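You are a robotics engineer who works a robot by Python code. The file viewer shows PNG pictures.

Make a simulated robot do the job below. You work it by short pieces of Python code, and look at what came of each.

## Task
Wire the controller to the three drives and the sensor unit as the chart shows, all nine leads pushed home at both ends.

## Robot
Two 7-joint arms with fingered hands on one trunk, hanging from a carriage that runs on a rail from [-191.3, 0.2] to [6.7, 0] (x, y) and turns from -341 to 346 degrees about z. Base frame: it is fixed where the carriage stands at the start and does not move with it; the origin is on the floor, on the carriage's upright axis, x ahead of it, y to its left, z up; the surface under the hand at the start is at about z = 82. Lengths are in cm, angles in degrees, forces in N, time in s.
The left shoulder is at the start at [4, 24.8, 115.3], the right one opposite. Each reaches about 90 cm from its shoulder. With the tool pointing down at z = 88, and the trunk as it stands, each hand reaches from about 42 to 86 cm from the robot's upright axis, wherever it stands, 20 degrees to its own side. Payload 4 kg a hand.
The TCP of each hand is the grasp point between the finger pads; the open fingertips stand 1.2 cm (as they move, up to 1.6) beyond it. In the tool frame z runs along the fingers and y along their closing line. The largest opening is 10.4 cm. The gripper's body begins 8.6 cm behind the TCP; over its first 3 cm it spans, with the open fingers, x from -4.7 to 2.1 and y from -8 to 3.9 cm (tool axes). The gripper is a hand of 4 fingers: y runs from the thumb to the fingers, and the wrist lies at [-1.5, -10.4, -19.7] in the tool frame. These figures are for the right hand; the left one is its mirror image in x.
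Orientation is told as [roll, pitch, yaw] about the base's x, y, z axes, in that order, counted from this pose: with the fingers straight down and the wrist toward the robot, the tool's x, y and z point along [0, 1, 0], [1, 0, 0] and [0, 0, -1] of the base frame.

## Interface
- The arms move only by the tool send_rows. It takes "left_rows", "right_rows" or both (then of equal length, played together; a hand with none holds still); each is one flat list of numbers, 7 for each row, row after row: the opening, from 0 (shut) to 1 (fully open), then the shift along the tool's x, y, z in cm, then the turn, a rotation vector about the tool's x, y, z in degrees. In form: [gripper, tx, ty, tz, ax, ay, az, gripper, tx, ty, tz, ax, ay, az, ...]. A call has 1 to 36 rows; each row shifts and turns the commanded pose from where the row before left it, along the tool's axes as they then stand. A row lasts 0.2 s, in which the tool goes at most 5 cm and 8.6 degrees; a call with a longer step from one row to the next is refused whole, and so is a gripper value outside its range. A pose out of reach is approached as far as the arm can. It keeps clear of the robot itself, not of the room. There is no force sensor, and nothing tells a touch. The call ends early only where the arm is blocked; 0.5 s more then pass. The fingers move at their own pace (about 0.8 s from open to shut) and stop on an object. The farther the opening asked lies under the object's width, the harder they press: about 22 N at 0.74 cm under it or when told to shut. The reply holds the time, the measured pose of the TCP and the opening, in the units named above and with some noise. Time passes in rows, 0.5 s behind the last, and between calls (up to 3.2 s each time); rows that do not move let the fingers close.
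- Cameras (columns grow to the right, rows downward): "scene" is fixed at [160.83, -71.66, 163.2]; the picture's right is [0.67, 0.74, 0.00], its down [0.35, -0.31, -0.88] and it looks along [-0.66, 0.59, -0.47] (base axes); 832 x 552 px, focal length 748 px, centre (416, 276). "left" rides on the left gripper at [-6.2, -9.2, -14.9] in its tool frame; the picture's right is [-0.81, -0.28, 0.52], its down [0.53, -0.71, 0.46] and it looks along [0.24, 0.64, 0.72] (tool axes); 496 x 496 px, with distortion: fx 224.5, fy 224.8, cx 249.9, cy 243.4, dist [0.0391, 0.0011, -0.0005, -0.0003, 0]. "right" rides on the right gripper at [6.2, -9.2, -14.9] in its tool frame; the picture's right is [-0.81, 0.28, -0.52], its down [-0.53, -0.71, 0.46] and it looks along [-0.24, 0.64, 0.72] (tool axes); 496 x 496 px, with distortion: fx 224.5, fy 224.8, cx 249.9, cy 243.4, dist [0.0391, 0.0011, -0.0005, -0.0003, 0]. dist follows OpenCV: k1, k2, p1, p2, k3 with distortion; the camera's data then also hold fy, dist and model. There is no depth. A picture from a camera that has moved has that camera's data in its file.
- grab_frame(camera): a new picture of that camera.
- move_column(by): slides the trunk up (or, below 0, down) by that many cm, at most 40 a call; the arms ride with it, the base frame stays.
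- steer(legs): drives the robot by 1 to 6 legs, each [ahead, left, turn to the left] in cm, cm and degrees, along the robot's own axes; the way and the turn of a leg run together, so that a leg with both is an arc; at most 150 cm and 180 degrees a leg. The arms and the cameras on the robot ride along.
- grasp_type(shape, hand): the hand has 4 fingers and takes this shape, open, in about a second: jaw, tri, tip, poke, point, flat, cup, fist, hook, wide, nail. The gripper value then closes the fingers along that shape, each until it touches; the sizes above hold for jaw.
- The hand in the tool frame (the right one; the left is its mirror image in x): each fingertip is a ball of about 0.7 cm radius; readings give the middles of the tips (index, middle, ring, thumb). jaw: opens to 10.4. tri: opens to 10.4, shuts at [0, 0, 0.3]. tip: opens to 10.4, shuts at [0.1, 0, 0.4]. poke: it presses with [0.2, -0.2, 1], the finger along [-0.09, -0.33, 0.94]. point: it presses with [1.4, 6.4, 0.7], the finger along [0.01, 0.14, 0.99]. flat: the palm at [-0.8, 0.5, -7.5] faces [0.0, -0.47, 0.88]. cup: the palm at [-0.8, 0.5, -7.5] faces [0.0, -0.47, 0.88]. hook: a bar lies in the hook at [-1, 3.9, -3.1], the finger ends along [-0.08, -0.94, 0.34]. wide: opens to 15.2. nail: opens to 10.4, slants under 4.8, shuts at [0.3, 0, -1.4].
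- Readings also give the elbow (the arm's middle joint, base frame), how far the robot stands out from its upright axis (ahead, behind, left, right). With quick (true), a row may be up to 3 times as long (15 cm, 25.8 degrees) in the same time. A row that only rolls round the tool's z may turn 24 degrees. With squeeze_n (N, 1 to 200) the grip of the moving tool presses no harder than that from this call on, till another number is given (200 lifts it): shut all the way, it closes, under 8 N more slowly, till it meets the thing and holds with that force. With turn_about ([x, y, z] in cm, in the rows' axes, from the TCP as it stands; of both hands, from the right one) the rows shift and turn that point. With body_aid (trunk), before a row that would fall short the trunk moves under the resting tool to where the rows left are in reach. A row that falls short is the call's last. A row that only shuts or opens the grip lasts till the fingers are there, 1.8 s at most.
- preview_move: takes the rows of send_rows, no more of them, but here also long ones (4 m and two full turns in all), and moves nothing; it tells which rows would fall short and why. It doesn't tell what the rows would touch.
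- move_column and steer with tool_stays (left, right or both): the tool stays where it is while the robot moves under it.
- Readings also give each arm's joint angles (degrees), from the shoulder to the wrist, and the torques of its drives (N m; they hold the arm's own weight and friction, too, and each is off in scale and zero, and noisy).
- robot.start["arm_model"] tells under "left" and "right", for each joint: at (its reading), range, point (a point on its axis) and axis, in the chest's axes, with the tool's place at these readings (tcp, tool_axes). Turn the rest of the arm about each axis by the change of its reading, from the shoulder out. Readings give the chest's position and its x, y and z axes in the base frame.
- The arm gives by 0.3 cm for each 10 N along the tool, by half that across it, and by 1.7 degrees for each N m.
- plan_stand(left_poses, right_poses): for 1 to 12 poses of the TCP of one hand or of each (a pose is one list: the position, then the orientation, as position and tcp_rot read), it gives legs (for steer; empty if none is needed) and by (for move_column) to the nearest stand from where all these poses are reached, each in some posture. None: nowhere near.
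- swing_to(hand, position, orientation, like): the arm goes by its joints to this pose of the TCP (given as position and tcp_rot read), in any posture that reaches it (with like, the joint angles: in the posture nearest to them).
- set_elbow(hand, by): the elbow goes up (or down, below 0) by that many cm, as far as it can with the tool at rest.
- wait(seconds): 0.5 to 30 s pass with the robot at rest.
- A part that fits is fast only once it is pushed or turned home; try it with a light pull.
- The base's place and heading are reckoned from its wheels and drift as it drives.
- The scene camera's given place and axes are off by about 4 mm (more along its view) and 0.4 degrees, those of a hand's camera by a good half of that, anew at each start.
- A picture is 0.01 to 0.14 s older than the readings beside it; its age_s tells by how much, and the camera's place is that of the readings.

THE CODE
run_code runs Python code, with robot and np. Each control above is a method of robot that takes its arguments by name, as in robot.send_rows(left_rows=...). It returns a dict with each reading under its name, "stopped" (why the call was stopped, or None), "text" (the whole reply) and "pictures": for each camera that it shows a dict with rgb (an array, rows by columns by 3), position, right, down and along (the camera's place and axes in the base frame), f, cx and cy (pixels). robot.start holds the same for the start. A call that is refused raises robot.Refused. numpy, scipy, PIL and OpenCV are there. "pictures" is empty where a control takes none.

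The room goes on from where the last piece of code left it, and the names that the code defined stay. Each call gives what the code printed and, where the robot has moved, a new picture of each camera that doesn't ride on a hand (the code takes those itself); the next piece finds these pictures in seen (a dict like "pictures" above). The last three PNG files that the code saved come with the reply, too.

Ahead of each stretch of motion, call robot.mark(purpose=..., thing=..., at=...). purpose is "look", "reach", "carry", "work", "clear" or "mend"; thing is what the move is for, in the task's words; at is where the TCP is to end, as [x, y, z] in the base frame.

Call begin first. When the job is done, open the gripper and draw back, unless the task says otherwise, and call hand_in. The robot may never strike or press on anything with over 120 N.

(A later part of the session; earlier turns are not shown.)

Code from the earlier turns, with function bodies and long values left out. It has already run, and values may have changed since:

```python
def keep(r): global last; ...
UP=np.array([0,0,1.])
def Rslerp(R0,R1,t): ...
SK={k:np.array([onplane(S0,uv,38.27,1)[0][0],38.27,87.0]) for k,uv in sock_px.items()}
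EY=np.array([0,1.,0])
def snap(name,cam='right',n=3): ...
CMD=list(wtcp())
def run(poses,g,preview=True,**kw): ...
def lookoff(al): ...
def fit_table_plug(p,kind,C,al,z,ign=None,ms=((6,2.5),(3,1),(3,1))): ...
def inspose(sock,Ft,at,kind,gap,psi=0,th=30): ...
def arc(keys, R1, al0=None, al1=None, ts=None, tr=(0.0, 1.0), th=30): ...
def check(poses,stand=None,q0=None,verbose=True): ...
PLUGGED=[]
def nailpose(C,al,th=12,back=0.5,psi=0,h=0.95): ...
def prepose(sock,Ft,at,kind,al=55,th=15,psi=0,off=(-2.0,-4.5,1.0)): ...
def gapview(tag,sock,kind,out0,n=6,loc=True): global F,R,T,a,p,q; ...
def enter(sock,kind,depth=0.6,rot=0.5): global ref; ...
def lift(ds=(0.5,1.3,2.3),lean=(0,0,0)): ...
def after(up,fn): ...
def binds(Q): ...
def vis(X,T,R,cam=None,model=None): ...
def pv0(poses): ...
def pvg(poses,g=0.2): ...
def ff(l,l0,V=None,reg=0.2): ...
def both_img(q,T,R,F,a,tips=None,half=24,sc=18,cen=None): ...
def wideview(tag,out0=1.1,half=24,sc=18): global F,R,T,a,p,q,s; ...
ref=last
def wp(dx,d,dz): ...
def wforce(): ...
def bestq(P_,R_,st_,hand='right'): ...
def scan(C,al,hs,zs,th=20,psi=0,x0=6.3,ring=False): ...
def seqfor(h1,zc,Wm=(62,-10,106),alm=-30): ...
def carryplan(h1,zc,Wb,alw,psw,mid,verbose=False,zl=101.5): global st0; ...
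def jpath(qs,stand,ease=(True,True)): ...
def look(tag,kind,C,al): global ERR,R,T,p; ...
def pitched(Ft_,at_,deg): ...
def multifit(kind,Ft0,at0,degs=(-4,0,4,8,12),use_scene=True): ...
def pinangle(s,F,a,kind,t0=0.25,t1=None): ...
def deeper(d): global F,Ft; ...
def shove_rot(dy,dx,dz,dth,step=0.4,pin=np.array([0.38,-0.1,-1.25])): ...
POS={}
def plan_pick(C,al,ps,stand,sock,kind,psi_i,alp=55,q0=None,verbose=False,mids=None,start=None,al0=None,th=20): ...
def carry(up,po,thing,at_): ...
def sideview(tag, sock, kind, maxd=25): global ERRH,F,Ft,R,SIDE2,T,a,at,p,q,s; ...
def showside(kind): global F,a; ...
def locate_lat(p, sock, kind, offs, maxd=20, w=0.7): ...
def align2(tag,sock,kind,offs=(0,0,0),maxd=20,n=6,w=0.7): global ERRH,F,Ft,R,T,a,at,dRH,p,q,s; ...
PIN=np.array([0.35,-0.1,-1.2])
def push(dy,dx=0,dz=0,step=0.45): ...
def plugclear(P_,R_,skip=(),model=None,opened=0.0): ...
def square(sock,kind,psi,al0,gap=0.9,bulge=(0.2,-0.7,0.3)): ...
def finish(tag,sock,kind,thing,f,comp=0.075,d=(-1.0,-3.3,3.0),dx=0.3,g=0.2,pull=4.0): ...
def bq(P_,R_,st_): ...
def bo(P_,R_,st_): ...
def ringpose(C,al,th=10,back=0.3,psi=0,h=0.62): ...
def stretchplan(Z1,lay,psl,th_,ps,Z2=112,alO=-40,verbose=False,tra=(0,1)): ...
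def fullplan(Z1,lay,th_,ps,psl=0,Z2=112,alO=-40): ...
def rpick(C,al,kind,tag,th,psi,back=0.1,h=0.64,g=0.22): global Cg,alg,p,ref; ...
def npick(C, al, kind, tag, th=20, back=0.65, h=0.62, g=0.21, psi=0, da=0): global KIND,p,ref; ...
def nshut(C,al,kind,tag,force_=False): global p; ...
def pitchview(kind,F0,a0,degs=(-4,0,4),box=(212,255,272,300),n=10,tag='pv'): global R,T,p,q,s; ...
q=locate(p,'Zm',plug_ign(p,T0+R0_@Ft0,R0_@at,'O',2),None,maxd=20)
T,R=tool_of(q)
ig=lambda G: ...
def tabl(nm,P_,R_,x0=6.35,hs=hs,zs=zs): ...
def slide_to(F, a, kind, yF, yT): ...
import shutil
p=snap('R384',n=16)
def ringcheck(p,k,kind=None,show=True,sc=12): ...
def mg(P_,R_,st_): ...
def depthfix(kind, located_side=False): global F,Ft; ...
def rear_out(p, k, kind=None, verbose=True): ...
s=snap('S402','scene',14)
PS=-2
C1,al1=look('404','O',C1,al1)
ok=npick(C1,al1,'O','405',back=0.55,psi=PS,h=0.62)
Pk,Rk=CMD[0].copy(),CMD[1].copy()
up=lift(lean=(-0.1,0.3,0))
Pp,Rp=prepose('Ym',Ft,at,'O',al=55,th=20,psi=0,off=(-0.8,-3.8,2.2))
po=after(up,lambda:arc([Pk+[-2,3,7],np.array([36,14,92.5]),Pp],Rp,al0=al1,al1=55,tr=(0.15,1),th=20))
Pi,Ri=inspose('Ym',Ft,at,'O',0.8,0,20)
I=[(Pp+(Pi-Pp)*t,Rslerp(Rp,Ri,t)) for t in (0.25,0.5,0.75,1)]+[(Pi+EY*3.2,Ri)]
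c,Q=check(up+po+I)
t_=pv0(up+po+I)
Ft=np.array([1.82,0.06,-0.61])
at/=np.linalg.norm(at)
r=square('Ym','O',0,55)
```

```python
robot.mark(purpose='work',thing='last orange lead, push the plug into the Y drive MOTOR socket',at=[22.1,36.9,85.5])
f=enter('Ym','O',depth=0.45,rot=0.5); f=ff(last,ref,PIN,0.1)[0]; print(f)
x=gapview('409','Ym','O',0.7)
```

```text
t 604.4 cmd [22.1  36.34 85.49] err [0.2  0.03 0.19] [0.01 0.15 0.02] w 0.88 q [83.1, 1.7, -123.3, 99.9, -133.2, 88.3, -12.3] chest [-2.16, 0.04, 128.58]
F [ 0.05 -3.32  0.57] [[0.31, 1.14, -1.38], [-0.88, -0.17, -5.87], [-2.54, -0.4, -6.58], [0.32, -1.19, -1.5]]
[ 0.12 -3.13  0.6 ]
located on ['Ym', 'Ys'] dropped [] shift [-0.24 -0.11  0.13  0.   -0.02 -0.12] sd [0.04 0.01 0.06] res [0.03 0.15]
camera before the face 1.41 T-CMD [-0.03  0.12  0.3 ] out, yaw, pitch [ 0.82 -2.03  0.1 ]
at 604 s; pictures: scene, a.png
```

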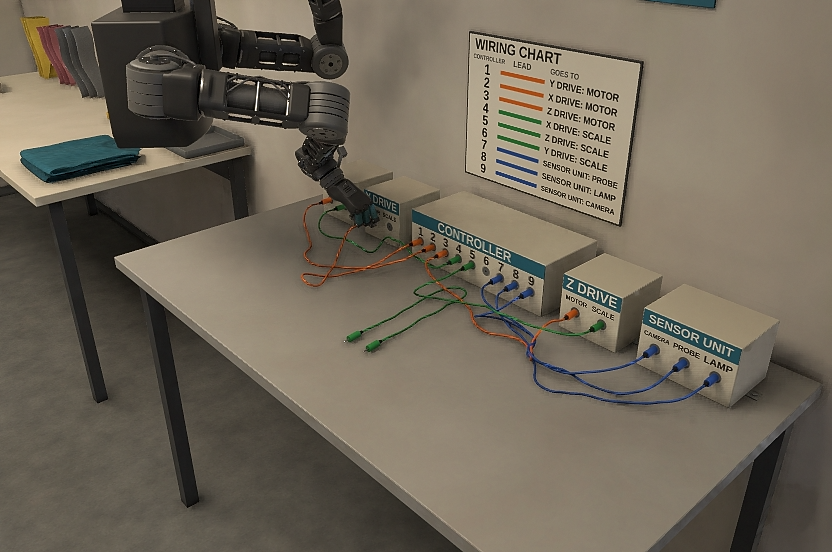

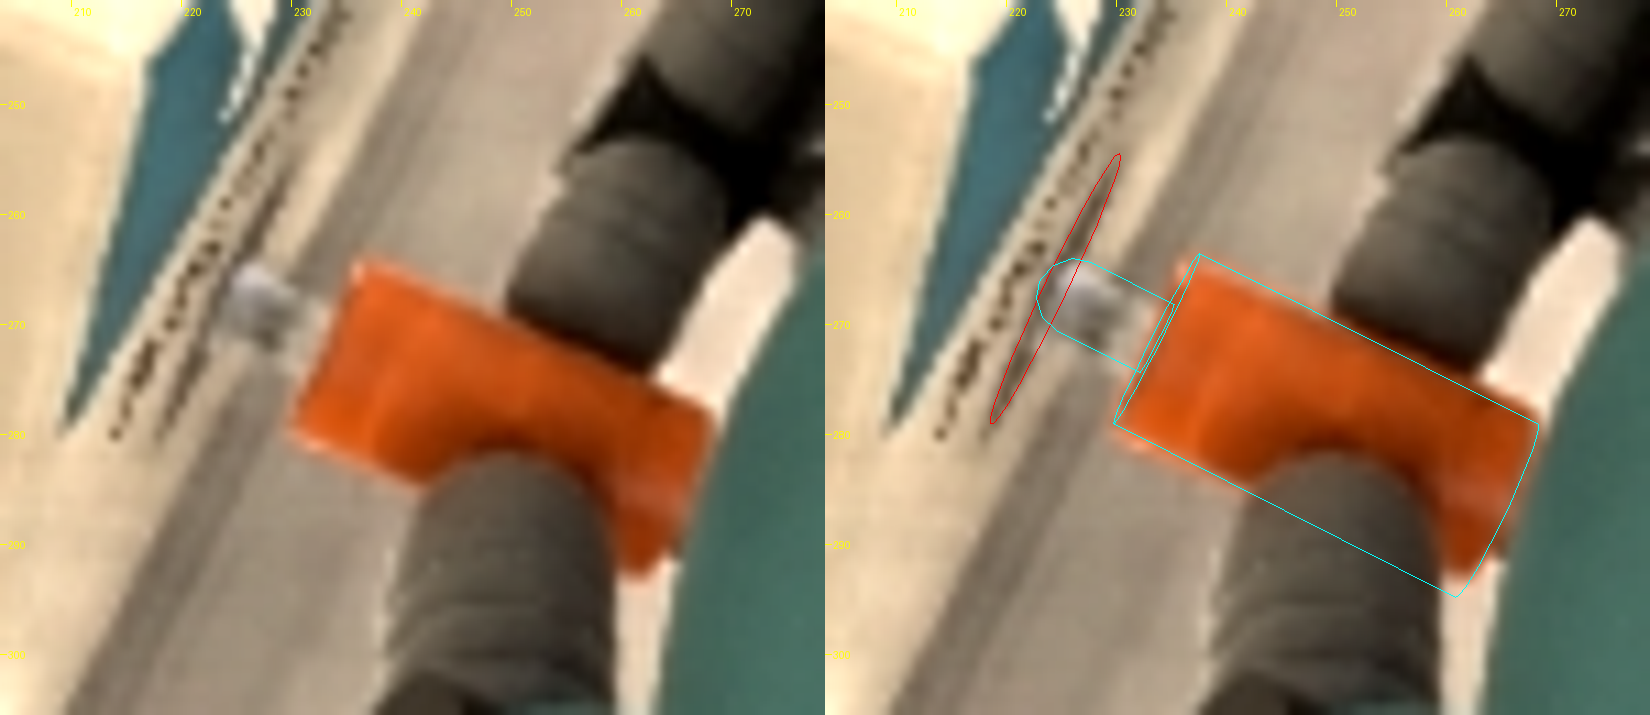

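```python
f=push(0.3,0.0,0.0); x=gapview('410','Ym','O',0.7)
```

```text
t 605.0 cmd [22.1  36.64 85.49] err [ 0.15 -0.02  0.33] [ 0.01  0.15 -0.08] w 0.88 q [83.0, 1.5, -123.2, 99.4, -133.0, 88.2, -12.5] chest [-2.24, -0.01, 128.51]
   F [ 0.1 -4.4 -0.1] tips [0.31, 1.14, -1.38] [0.29, -1.12, -1.61]
located on ['Ym', 'Ys'] dropped [] shift [-0.09 -0.01  0.12  0.   -0.02 -0.13] sd [0.04 0.01 0.06] res [0.03 0.14]
camera before the face 1.14 T-CMD [0.01 0.05 0.35] out, yaw, pitch [ 0.7   0.91 -1.96]
at 605 s; pictures: scene, a.png
```

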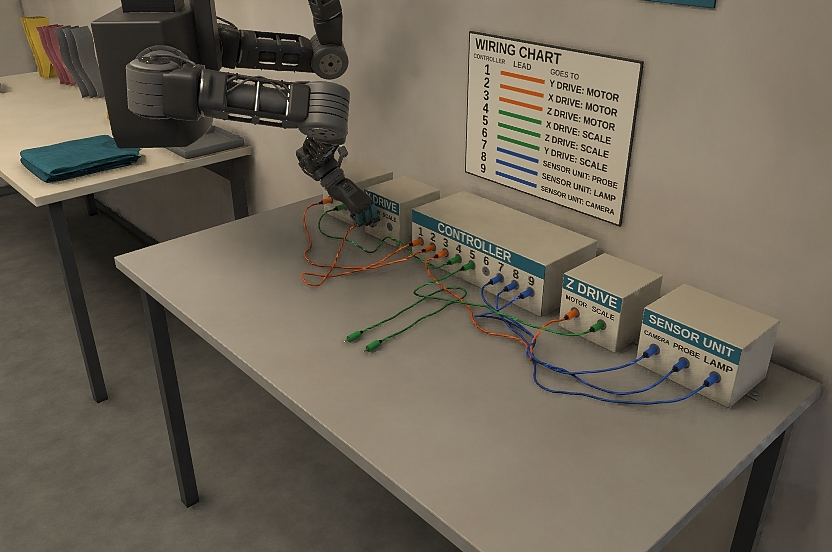

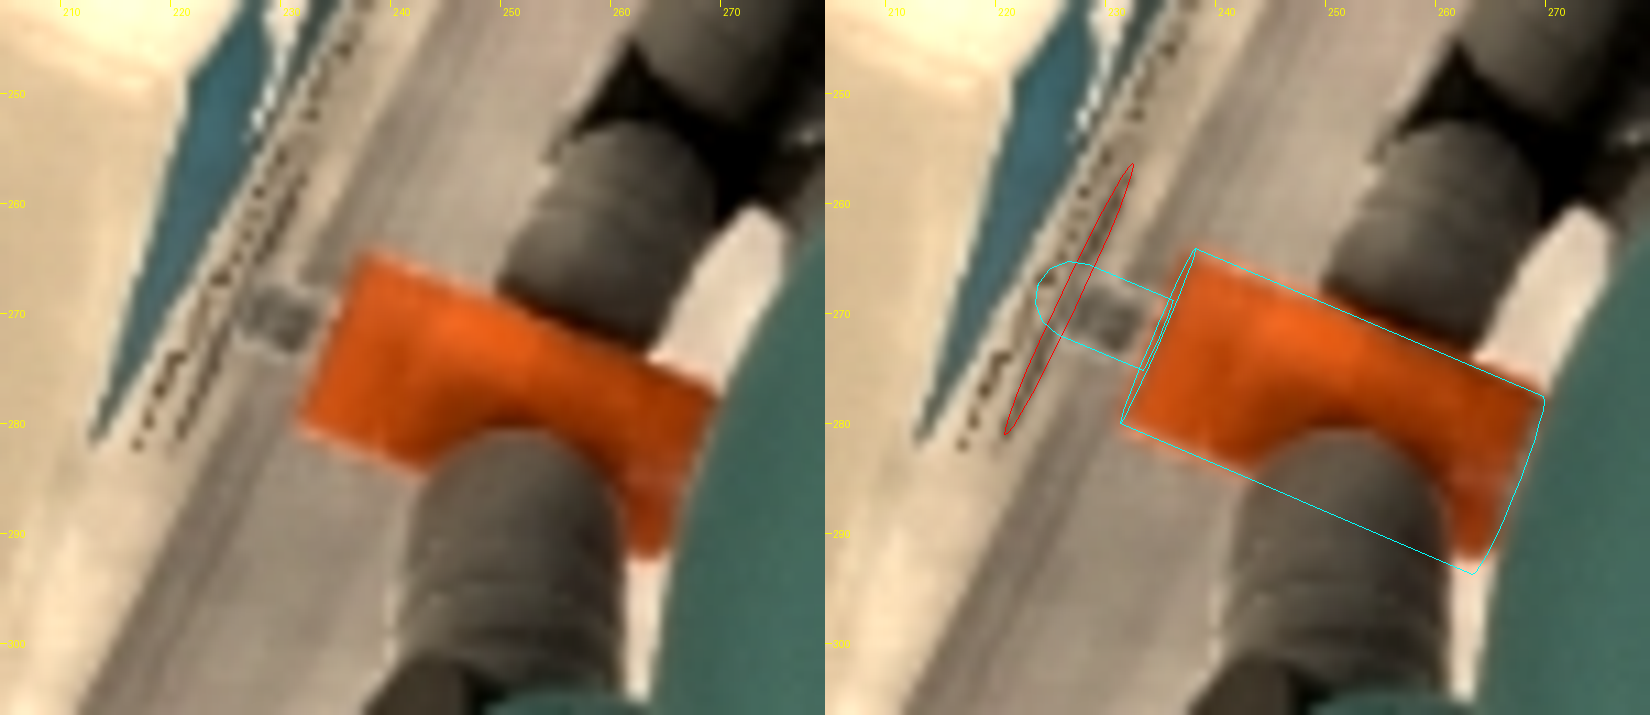

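```python
f=push(1.5,-0.12,0.0,step=0.4); x=gapview('411','Ym','O',0.05)
```

```text
t 606.2 cmd [21.98 38.14 85.49] err [ 0.16 -0.76  0.01] [-0.19  0.14 -0.28] w 0.92 q [82.8, 0.4, -122.8, 97.0, -132.5, 87.6, -13.7] chest [-2.14, -0.14, 128.48]
   F [  1.6 -16.5   2.9] tips [0.27, 1.14, -1.52] [0.23, -0.97, -1.58]
camera before the face 0.25 T-CMD [ 0.25 -0.62  0.12] out, yaw, pitch [ 0.03  1.33 -2.32]
at 606 s; pictures: scene, a.png
```

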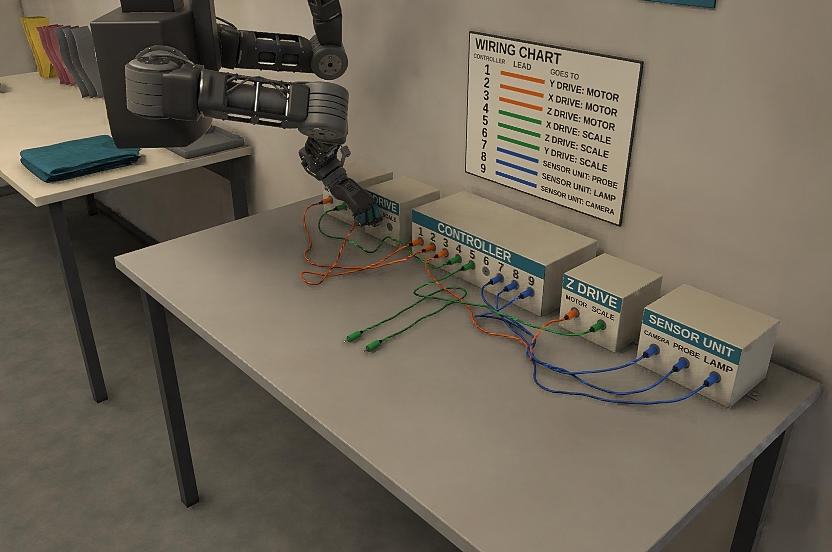

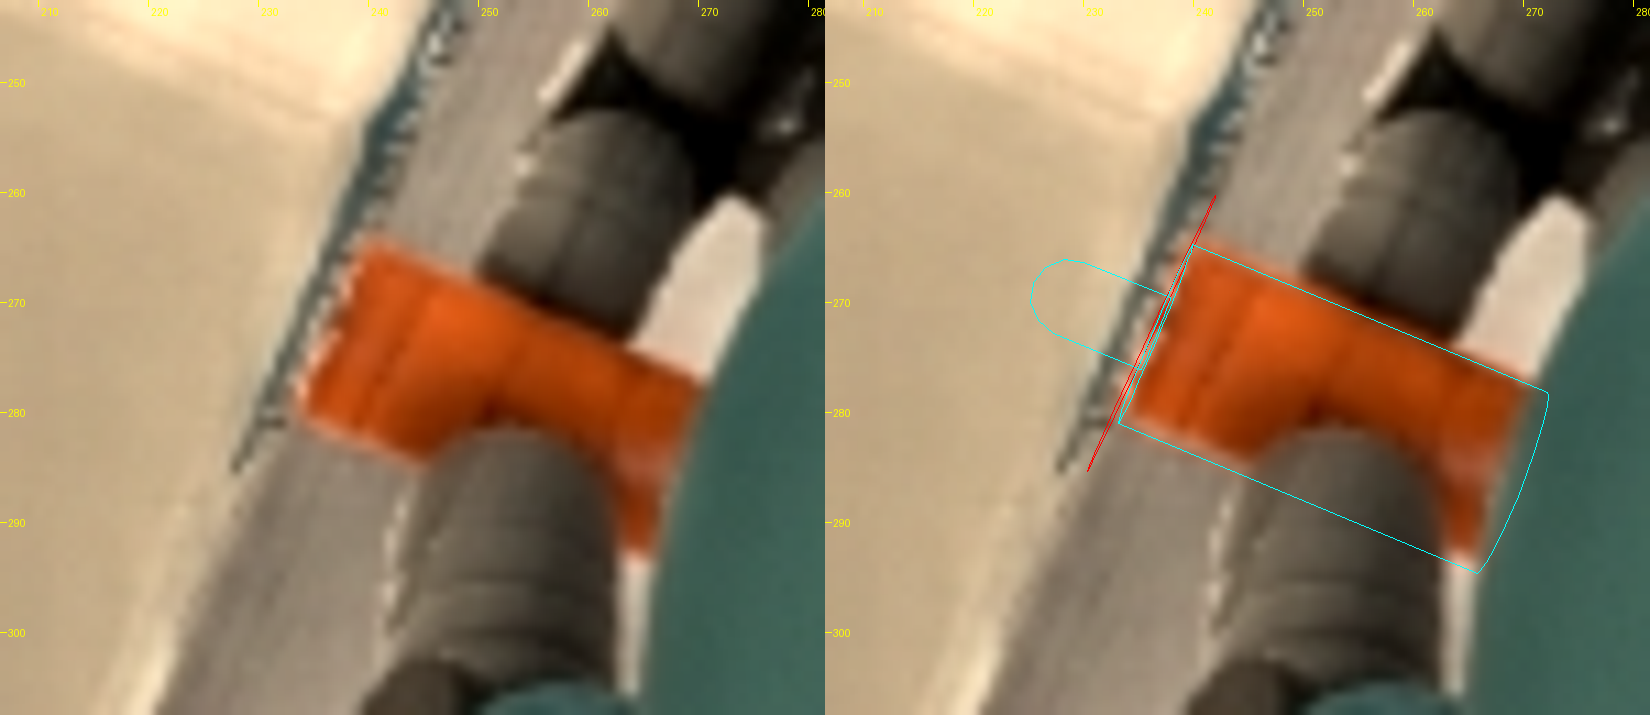

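```python
f=push(0.25,-0.03,0.0); x=gapview('412','Ym','O',0.03); shutil.copy('a.png','b.png')
finish('413','Ym','O','last orange lead, plug in the Y drive MOTOR socket',f,comp=0.066,d=(-0.3,-3.2,3.3),dx=0.15)
rear_out(p,'Ym')
```

```text
t 606.9 cmd [21.95 38.39 85.49] err [ 0.23 -0.86  0.06] [-0.19  0.04 -0.38] w 0.9 q [82.8, 0.2, -122.6, 96.6, -132.2, 87.6, -13.9] chest [-2.14, -0.17, 128.47]
   F [  2.  -18.7   2.9] tips [0.31, 1.15, -1.4] [0.02, -1.06, -1.56]
camera before the face 0.06 T-CMD [ 0.13 -0.72  0.18] out, yaw, pitch [ 0.02 -0.32 -0.77]
t 608.0 cmd [22.1  36.89 85.49] err [0.14 0.37 0.08] [0.2  0.26 0.02] w 0.83 q [83.0, 1.1, -123.0, 98.5, -133.0, 87.9, -13.0] chest [-2.24, 0.05, 128.51]
   F [-0.1  4.3 -2. ] tips [0.38, 1.05, -1.39] [0.24, -1.13, -1.51]
t 609.8 cmd [21.8  33.69 88.79] err [0.17 0.2  0.22] [0.2  0.26 0.02] w 2.13 q [86.5, 4.7, -121.8, 108.7, -131.5, 92.3, -9.9] chest [-2.23, 0.01, 128.51]
located on ['Xs*', 'Ys'] dropped ['1*'] shift [ 0.19 -0.02  0.07  0.   -0.   -0.07] sd [0.01 0.01 0.03] res [0.04 0.03]
camera before the face 3.88 T-CMD [0.29 0.29 0.09] out, yaw, pitch [0.14 4.56 0.65]
['7', '4', 'Xs', '8', 'Xm', 'lamp', 'probe', 'cam', '9', '3', 'Zm', '5', 'Zs', '2', '1']
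Ym O rear out 0.069 (linear 0.036) view -1 deg px/cm 11
at 610 s; pictures: scene, b.png, a.png
```

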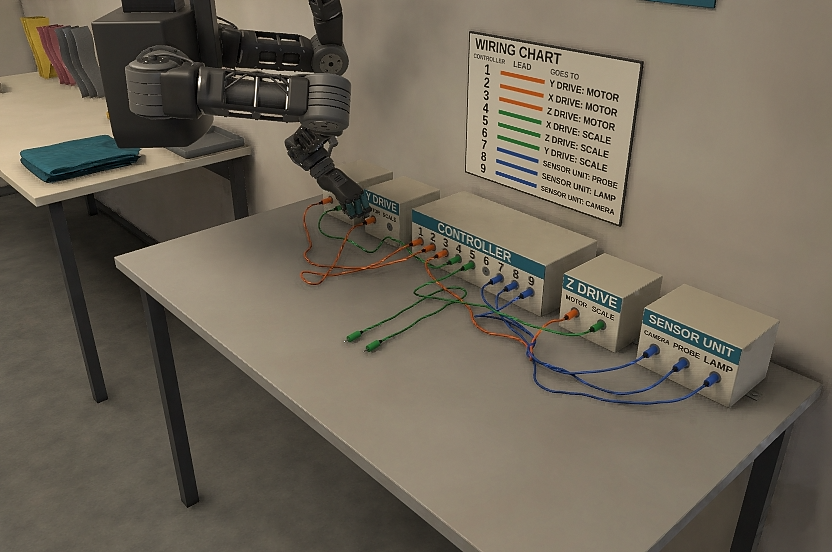

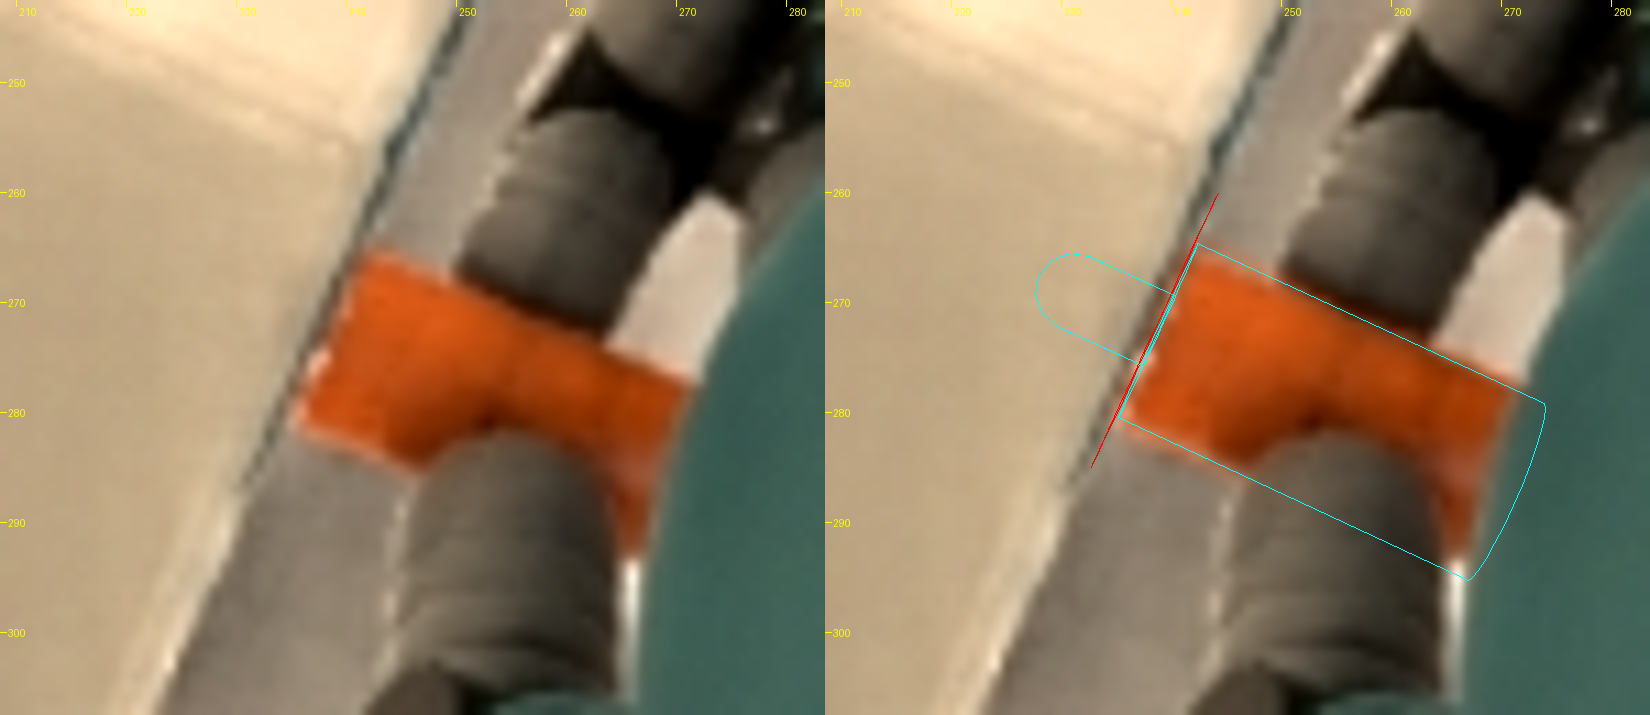

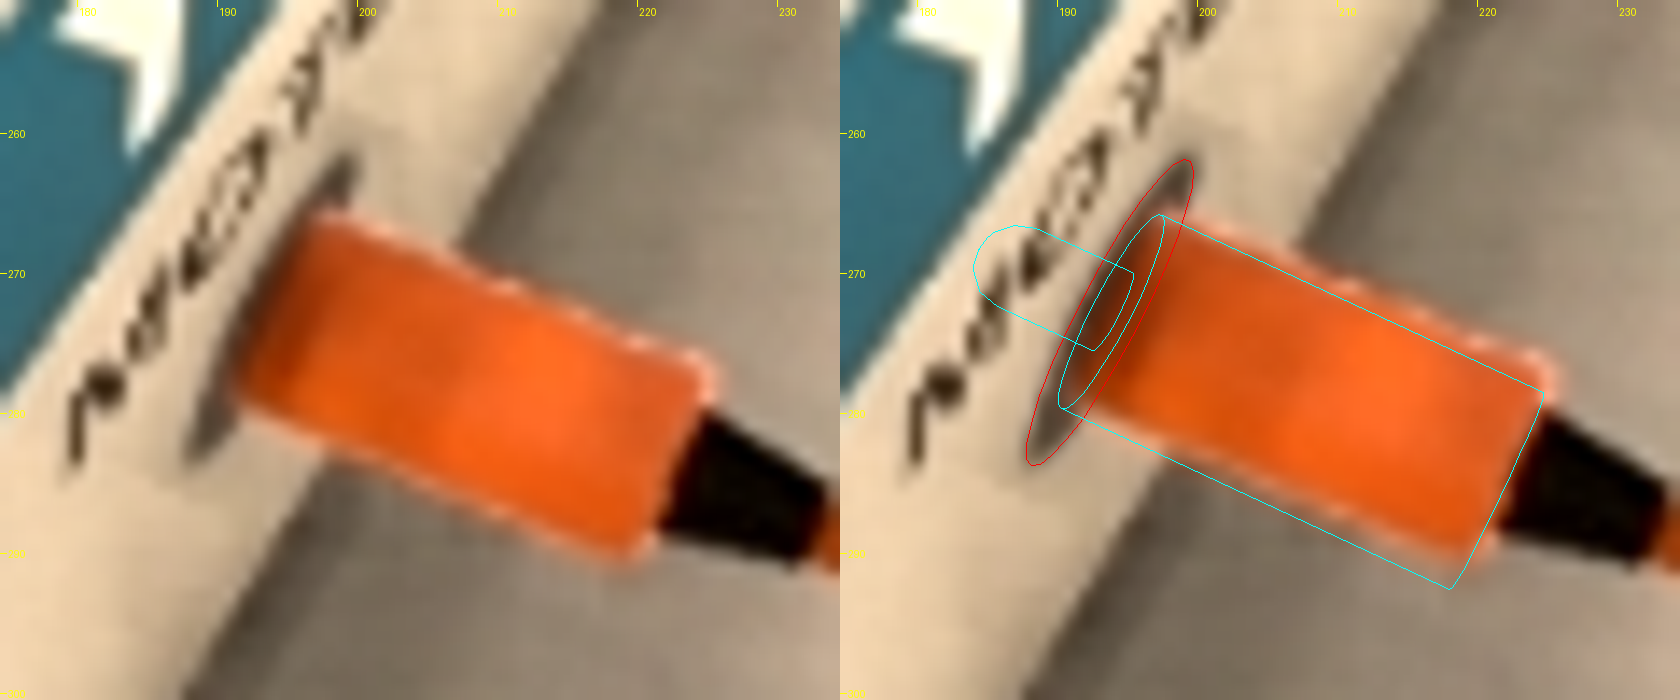

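```python
PLUGGED.append('Ym')
for k in ('Xs','Xm'):
    try: rear_out(p,k)
    except Exception as ex: print(k,ex)
s=snap('S414','scene',14)
for k in ('G2a','G2b'):
    C,al,e=fit_table_plug(s,'G',*POS[k],82.39); POS[k]=(C,al); print(k,C,al,e)
C,al=POS['G2a']; PS=-2; Pk,Rk=nailpose(C,al,20,back=0.6,psi=PS,h=0.62); Pl=Pk+lookoff(al)+UP*2.0; tail=[(Pk+UP*2,Rk),(Pk,Rk)]
po=arc([CMD[0]+[5,-5,3],(CMD[0]+Pl)/2+[0,-1,4],Pl],Rk,al0=90,al1=al,th=20)
c,Q=check(po+tail); t_=pvg(po+tail,0.21); print(binds(Q),t_,min(plugclear(*x_) for x_ in po))
if 'every' in t_:
    robot.mark(purpose='reach',thing='plug of the last green lead',at=[float(v) for v in Pk])
    r=run(po,0.21); C1,al1=look('415','G',C,al)
```

```text
Xs G rear out 0.053 (linear 0.045) view -3 deg px/cm 18
Xm Singular matrix
G2a [57.7   4.52 82.39] -84.20251842524438 4.5576247577957245
G2b [63.    5.13 82.39] -83.06570613761757 4.866546618219394
n 25 cost 496 margin 18 clear arm/hand/trunk [11.8   0.04 14.33] other arm 18.7 end q [  76.   50. -120.   63.  -59.   85.   56.]
j6@3:18 every row is in reach (3.31, 'Ym', 3)
t 614.9 cmd [58.81  7.99 86.51] err [ 0.15 -0.05  0.19] [ 0.07  0.31 -0.3 ] w 2.13 q [76.6, 50.2, -109.2, 61.8, -63.1, 94.7, 60.3] chest [-2.22, 0.01, 128.49]
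ERR [0.24 0.09 0.17] [57.66  4.42 82.39] al -84.5 rms 3.3 moved [-0.04 -0.1   0.  ]
at 615 s; pictures: scene, a.png
```

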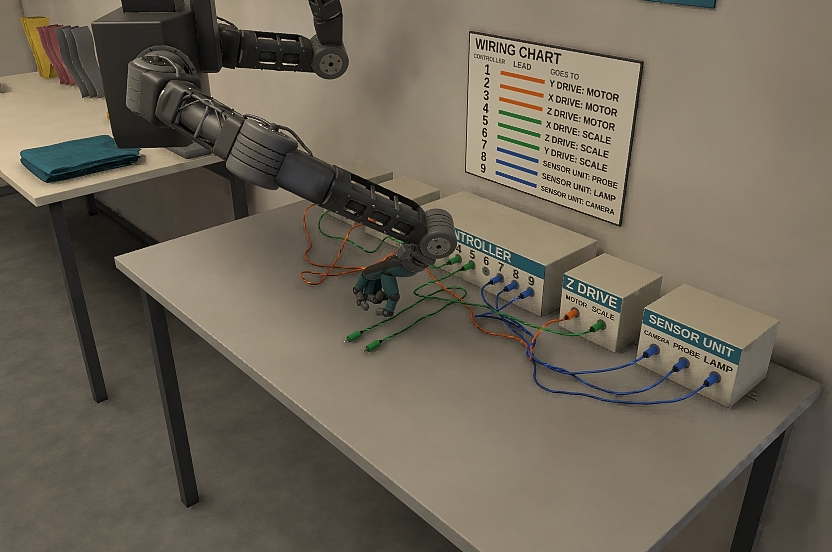

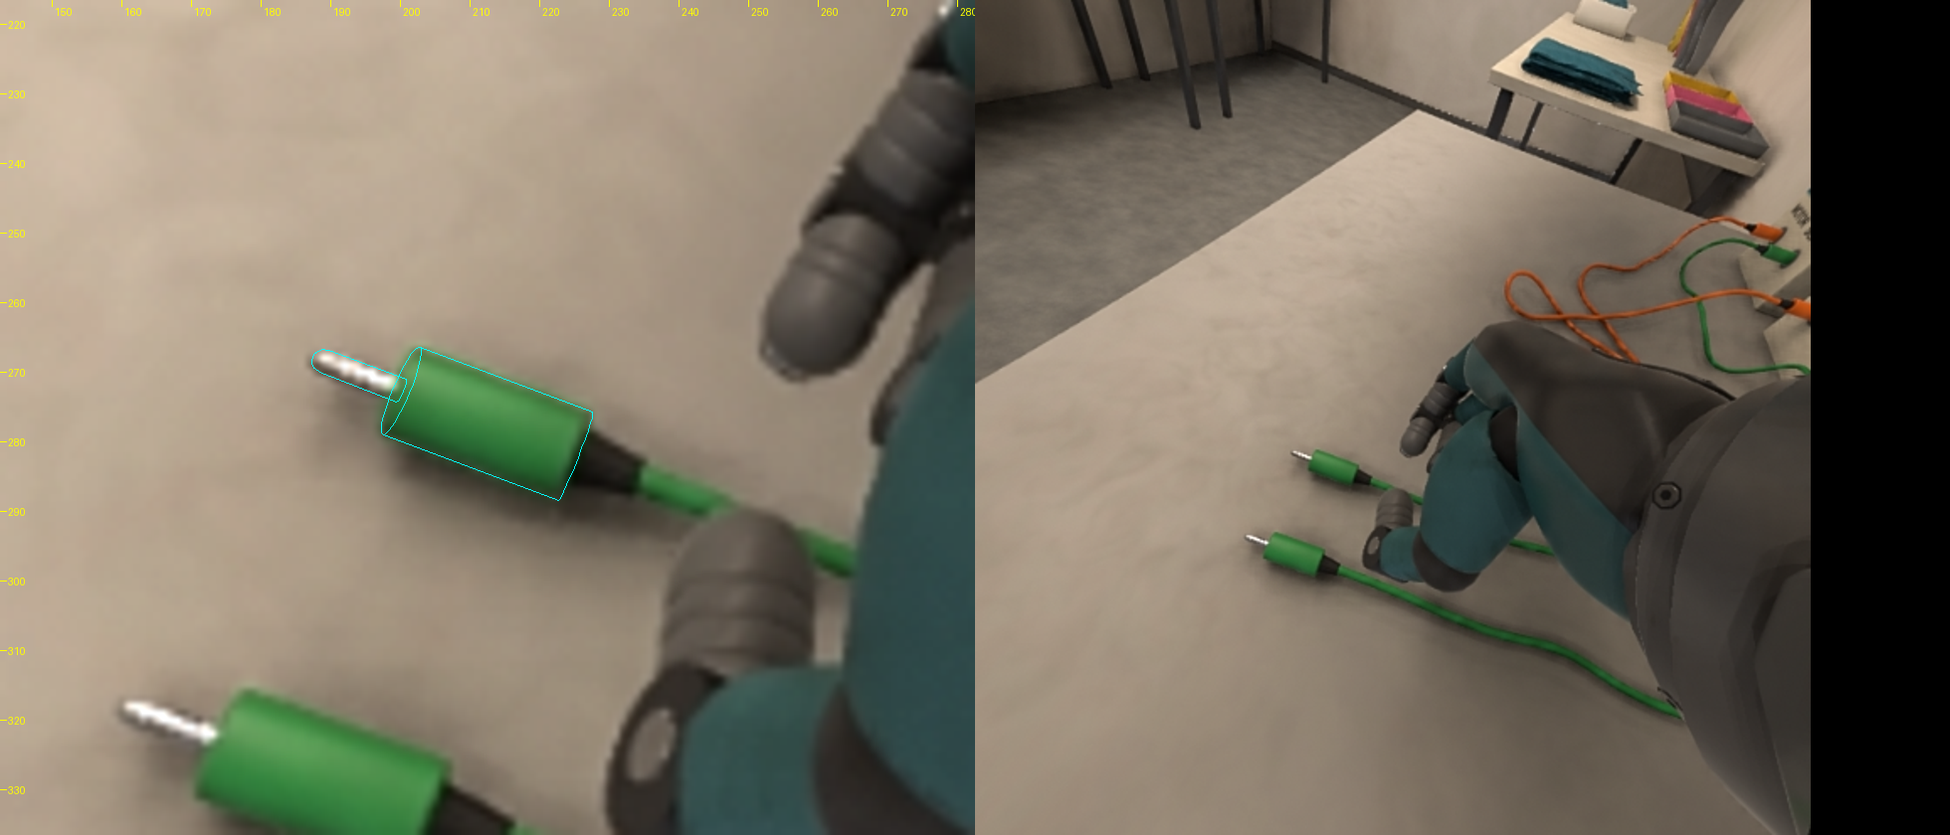

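```python
ERR=np.array([0.17,0.08,0.12])
ok=npick(C1,al1,'G','416',back=0.6,psi=-5,h=0.62); print(ok)
Pk,Rk=CMD[0].copy(),CMD[1].copy(); up=lift(lean=(-0.2,0.0,0))
Pp,Rp=prepose('Ys',Ft,at,'G',al=55,th=20,psi=-3,off=(-0.5,-3.8,2.8))
po=after(up,lambda:arc([Pk+[-5,0,6],np.array([39,10,91.5]),np.array([29,22,92.]),Pp],Rp,al0=al1,al1=55,tr=(0.15,1),th=20))
Pi,Ri=inspose('Ys',Ft,at,'G',0.8,-3,20); I=[(Pp+(Pi-Pp)*t,Rslerp(Rp,Ri,t)) for t in (0.25,0.5,0.75,1)]+[(Pi+EY*3.5,Ri)]
c,Q=check(up+po+I); t_=pv0(up+po+I); print(binds(Q),t_,min(plugclear(*x_) for x_ in po+I[:-1]),'vis',vis(Pp+Rp@(Ft+at*0.5),Pp,Rp))
if ok and 'every' in t_ and carry(up,po,'last green lead, plug to the Y drive SCALE socket',[28.6,37,86]): sideview('417','Ys','G')
```

```text
t 616.1 cmd [57.49  4.68 80.79] err [0.02 0.08 0.59] [-0.04  0.4   0.02] w 2.28 q [73.2, 53.1, -112.6, 67.2, -65.3, 85.3, 61.2] chest [-2.21, -0.0, 128.61]
on the table F [-2.89 -0.13 12.67] pinch behind the front 2.10 lateral 0.21 above 0.59, plug turned 0.2, rms 3.0
shut 617.2 1.48 [ 0.43  1.17 -1.63] [ 0.38 -1.15 -1.67]
on the table [ 2.12  0.08 -0.46] [ 0.94 -0.07  0.35] 3.5
True
n 28 cost 481 margin 19 clear arm/hand/trunk [ 6.82  0.23 13.52] other arm 16.8 end q [  86.    6. -126.   97. -131.   81.   -9.]
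j3@26:19 every row is in reach (1.45, 'Ym', 3) vis 1.835858869516603
t 618.4 cmd [57.29  4.68 83.09] err [0.11 0.06 0.2 ] [ 0.   -0.    0.12] w 1.08 q [75.5, 55.6, -112.3, 71.4, -66.3, 86.3, 63.4] chest [-2.22, 0.01, 128.58]
[0.36, 1.09, -1.53] [0.28, -1.32, -1.59]
t 622.8 cmd [26.02 32.53 88.37] err [0.14 0.26 0.16] [-0.22 -0.08 -0.14] w 0.97 q [86.5, 0.6, -121.7, 95.1, -107.8, 96.3, 18.4] chest [-2.11, 0.05, 129.12]
[0.36, 1.09, -1.53] [0.27, -1.22, -1.56]
no socket in view
was [ 2.12  0.08 -0.46] [ 0.94 -0.07  0.35] hand only [ 2.13 -0.11 -0.44] [0.94 0.03 0.35]
   -5 [ 2.05 -0.01 -0.3 ] [0.91 0.07 0.4 ] 4.487 [377.2 219.7]
   0 [ 2.24 -0.15 -0.47] [ 0.97 -0.03  0.26] 4.144 [377.7 217.7]
   5 [ 2.24 -0.15 -0.47] [ 0.97 -0.03  0.26] 4.140 [377.7 217.7]
   10 [ 2.24 -0.15 -0.47] [ 0.97 -0.03  0.26] 4.148 [377.7 217.6]
T-CMD [0.15 0.29 0.23] took 2
at 623 s; pictures: scene, b.png, a.png
```

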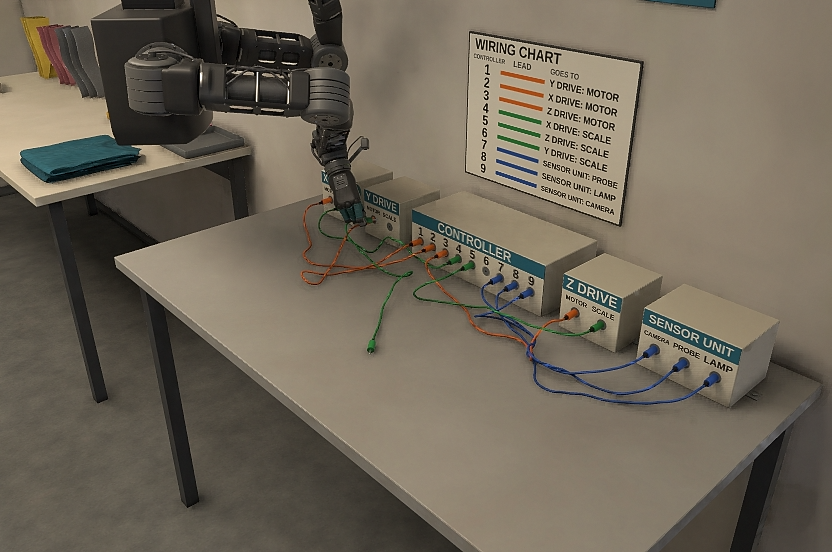

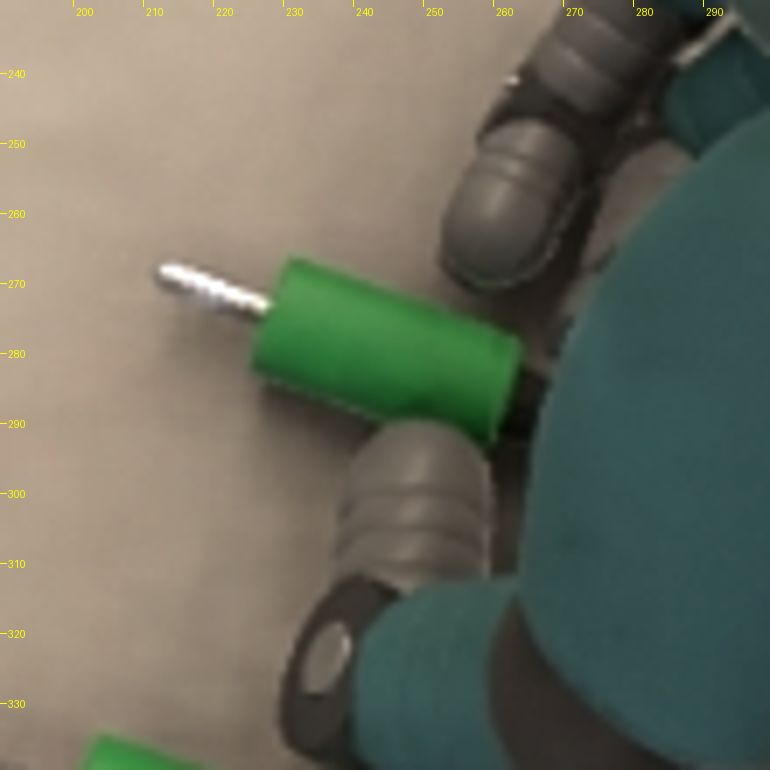

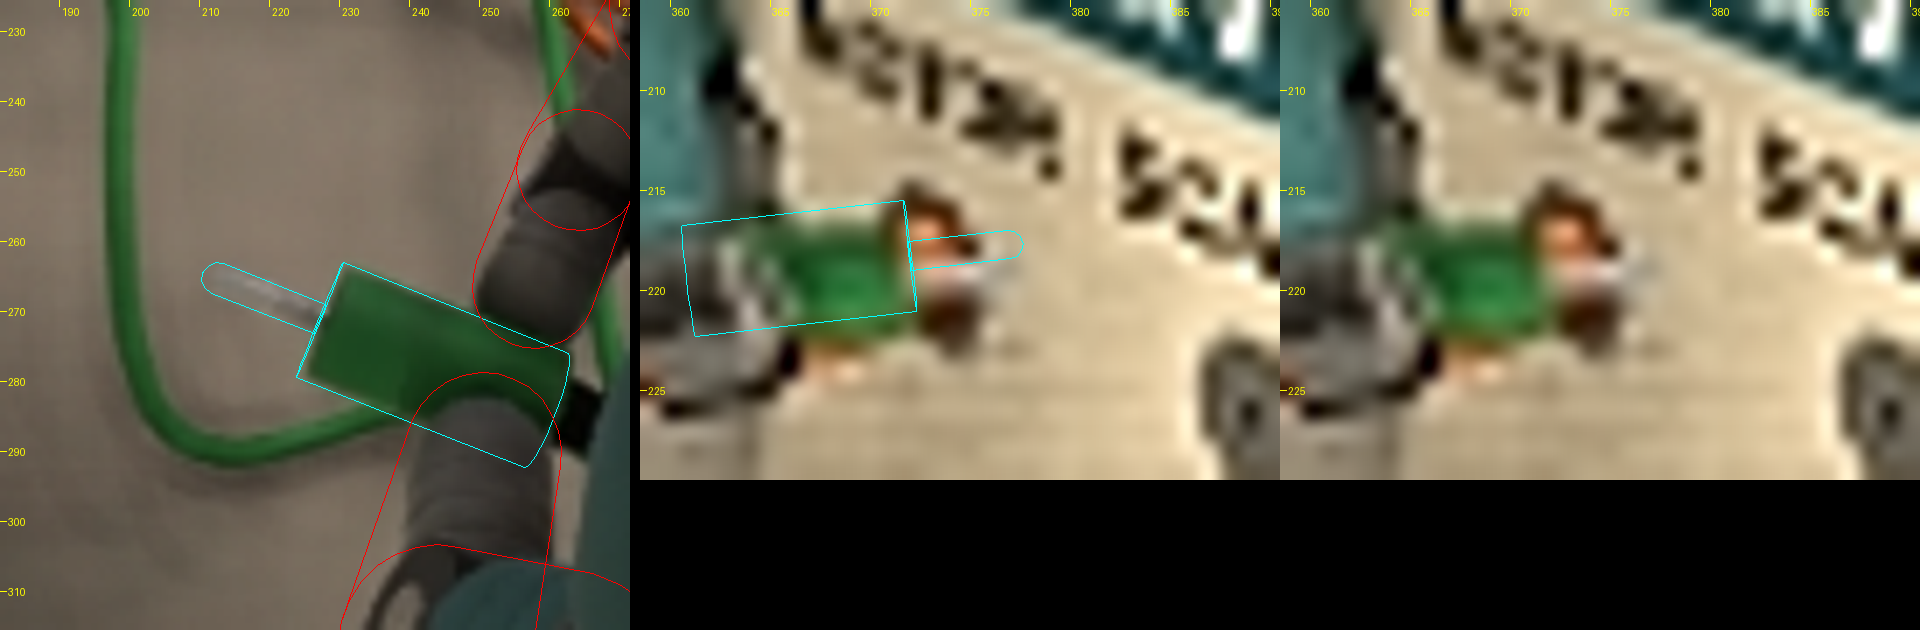

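```python
import inspect
F,a=slide_to(T+R@SIDE2[0][0],R@SIDE2[0][1],'G',219.45,219.15); Ft,at=R.T@(F-T),R.T@a
print(Ft,at)
SV=dict(q=q,s=s,Ft=Ft.copy(),at=at.copy(),rows=(219.45,219.15))
```

```text
pin length 1.373515566041637
[ 2.04  0.   -0.28] [0.95 0.01 0.3 ]
at 623 s; pictures: none, as the robot has not moved
```

```python
robot.mark(purpose='carry',thing='green lead plug to Y SCALE socket',at=[float(SK['Ys'][0]),35.0,87.5])
square('Ys','G',-3,55,bulge=(0.4,-0.7,0.5))
r=align2('418','Ys','G',w=0.2,maxd=24)
print(depthfix('G'))
```

```text
n 7 cost 117 margin 20 clear arm/hand/trunk [ 8.62  3.99 13.82] other arm 17.6 end q [  84.   13. -125.  105. -136.   83.  -12.]
tip before the face [3.4, 3.1, 2.8, 2.3, 1.7, 1.2, 0.9] fingers to seated plugs [2.77, 2.69, 2.55, 2.36, 2.19, 2.05, 1.97]
t 624.9 cmd [28.41 34.36 85.61] err [0.07 0.2  0.24] [ 0.2   0.08 -0.16] w 0.97 q [84.3, 13.7, -123.4, 105.6, -136.6, 84.0, -13.6] chest [-2.19, 0.07, 128.57]
[0.36, 1.09, -1.53] [0.27, -1.22, -1.56]
located on ['Ys', '1*', '2*', '3*'] dropped ['Ym*'] shift [ 0.09  0.06 -0.1  -0.    0.01  0.52] sd [0.03 0.01 0.06] res [0.03 0.58 0.23 0.14]
along the sight: reading minus located -0.14
was [ 2.04  0.   -0.28] [0.95 0.01 0.3 ]
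now [ 2.14 -0.03 -0.25] [ 0.95 -0.01  0.3 ] 3.9 T-CMD [0.24 0.23 0.29]
tip-socket [ 0.   -0.86  0.09] yaw 1.9 pitch 0.4
offset [ 0.07  0.05 -0.08] depth change -0.08
-0.08028862251819226
at 625 s; pictures: scene, a.png
```

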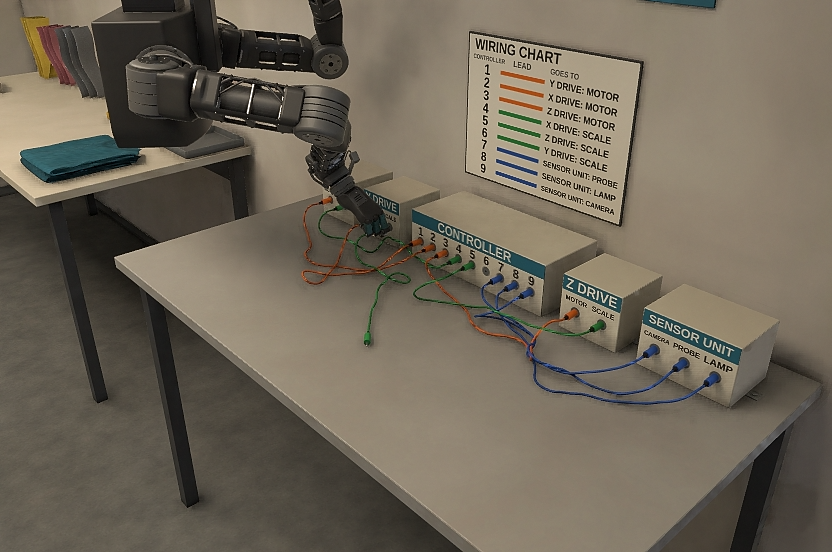

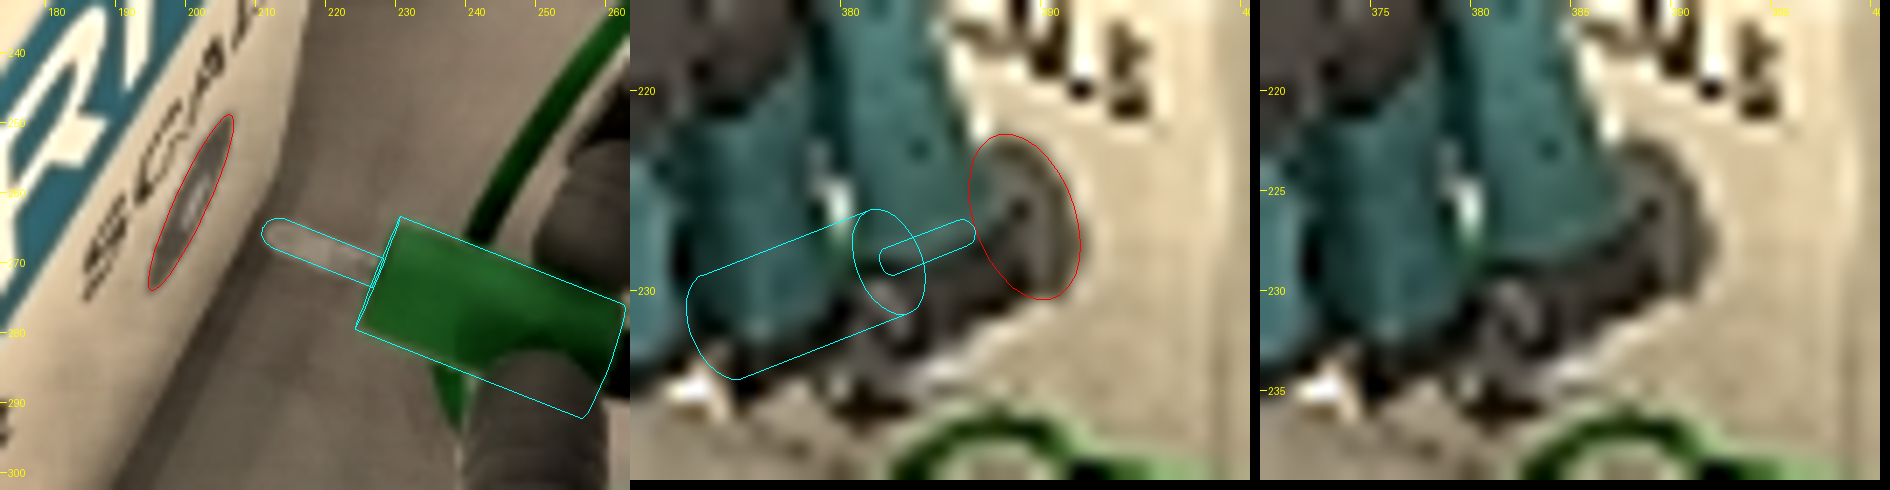

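```python
robot.mark(purpose='work',thing='green lead plug into Y SCALE socket',at=[float(CMD[0][0]),float(CMD[0][1]+2.3),float(CMD[0][2])])
f=enter('Ys','G',depth=0.6,rot=0.5); f=ff(last,ref,PIN,0.1)[0]
print(f)
gapview('419','Ys','G',1.0)
```

```text
t 626.4 cmd [28.35 35.82 85.53] err [0.23 0.18 0.35] [ 0.31 -0.12  0.  ] w 0.99 q [83.7, 11.9, -122.5, 102.3, -135.3, 83.8, -14.6] chest [-2.28, -0.11, 128.61]
F [-0.47 -4.74  1.69] [[0.36, 1.09, -1.53], [-0.84, -0.33, -5.89], [-2.47, -0.34, -6.63], [0.17, -1.14, -1.52]]
[-0.43 -4.73  1.71]
located on ['Ys', '1*'] dropped ['Ym*'] shift [ 0.11 -0.    0.02 -0.   -0.01  0.17] sd [0.04 0.01 0.07] res [0.01 0.29]
camera before the face 1.61 T-CMD [0.2  0.13 0.21] out, yaw, pitch [0.97 0.57 1.59]
at 626 s; pictures: scene, a.png
```

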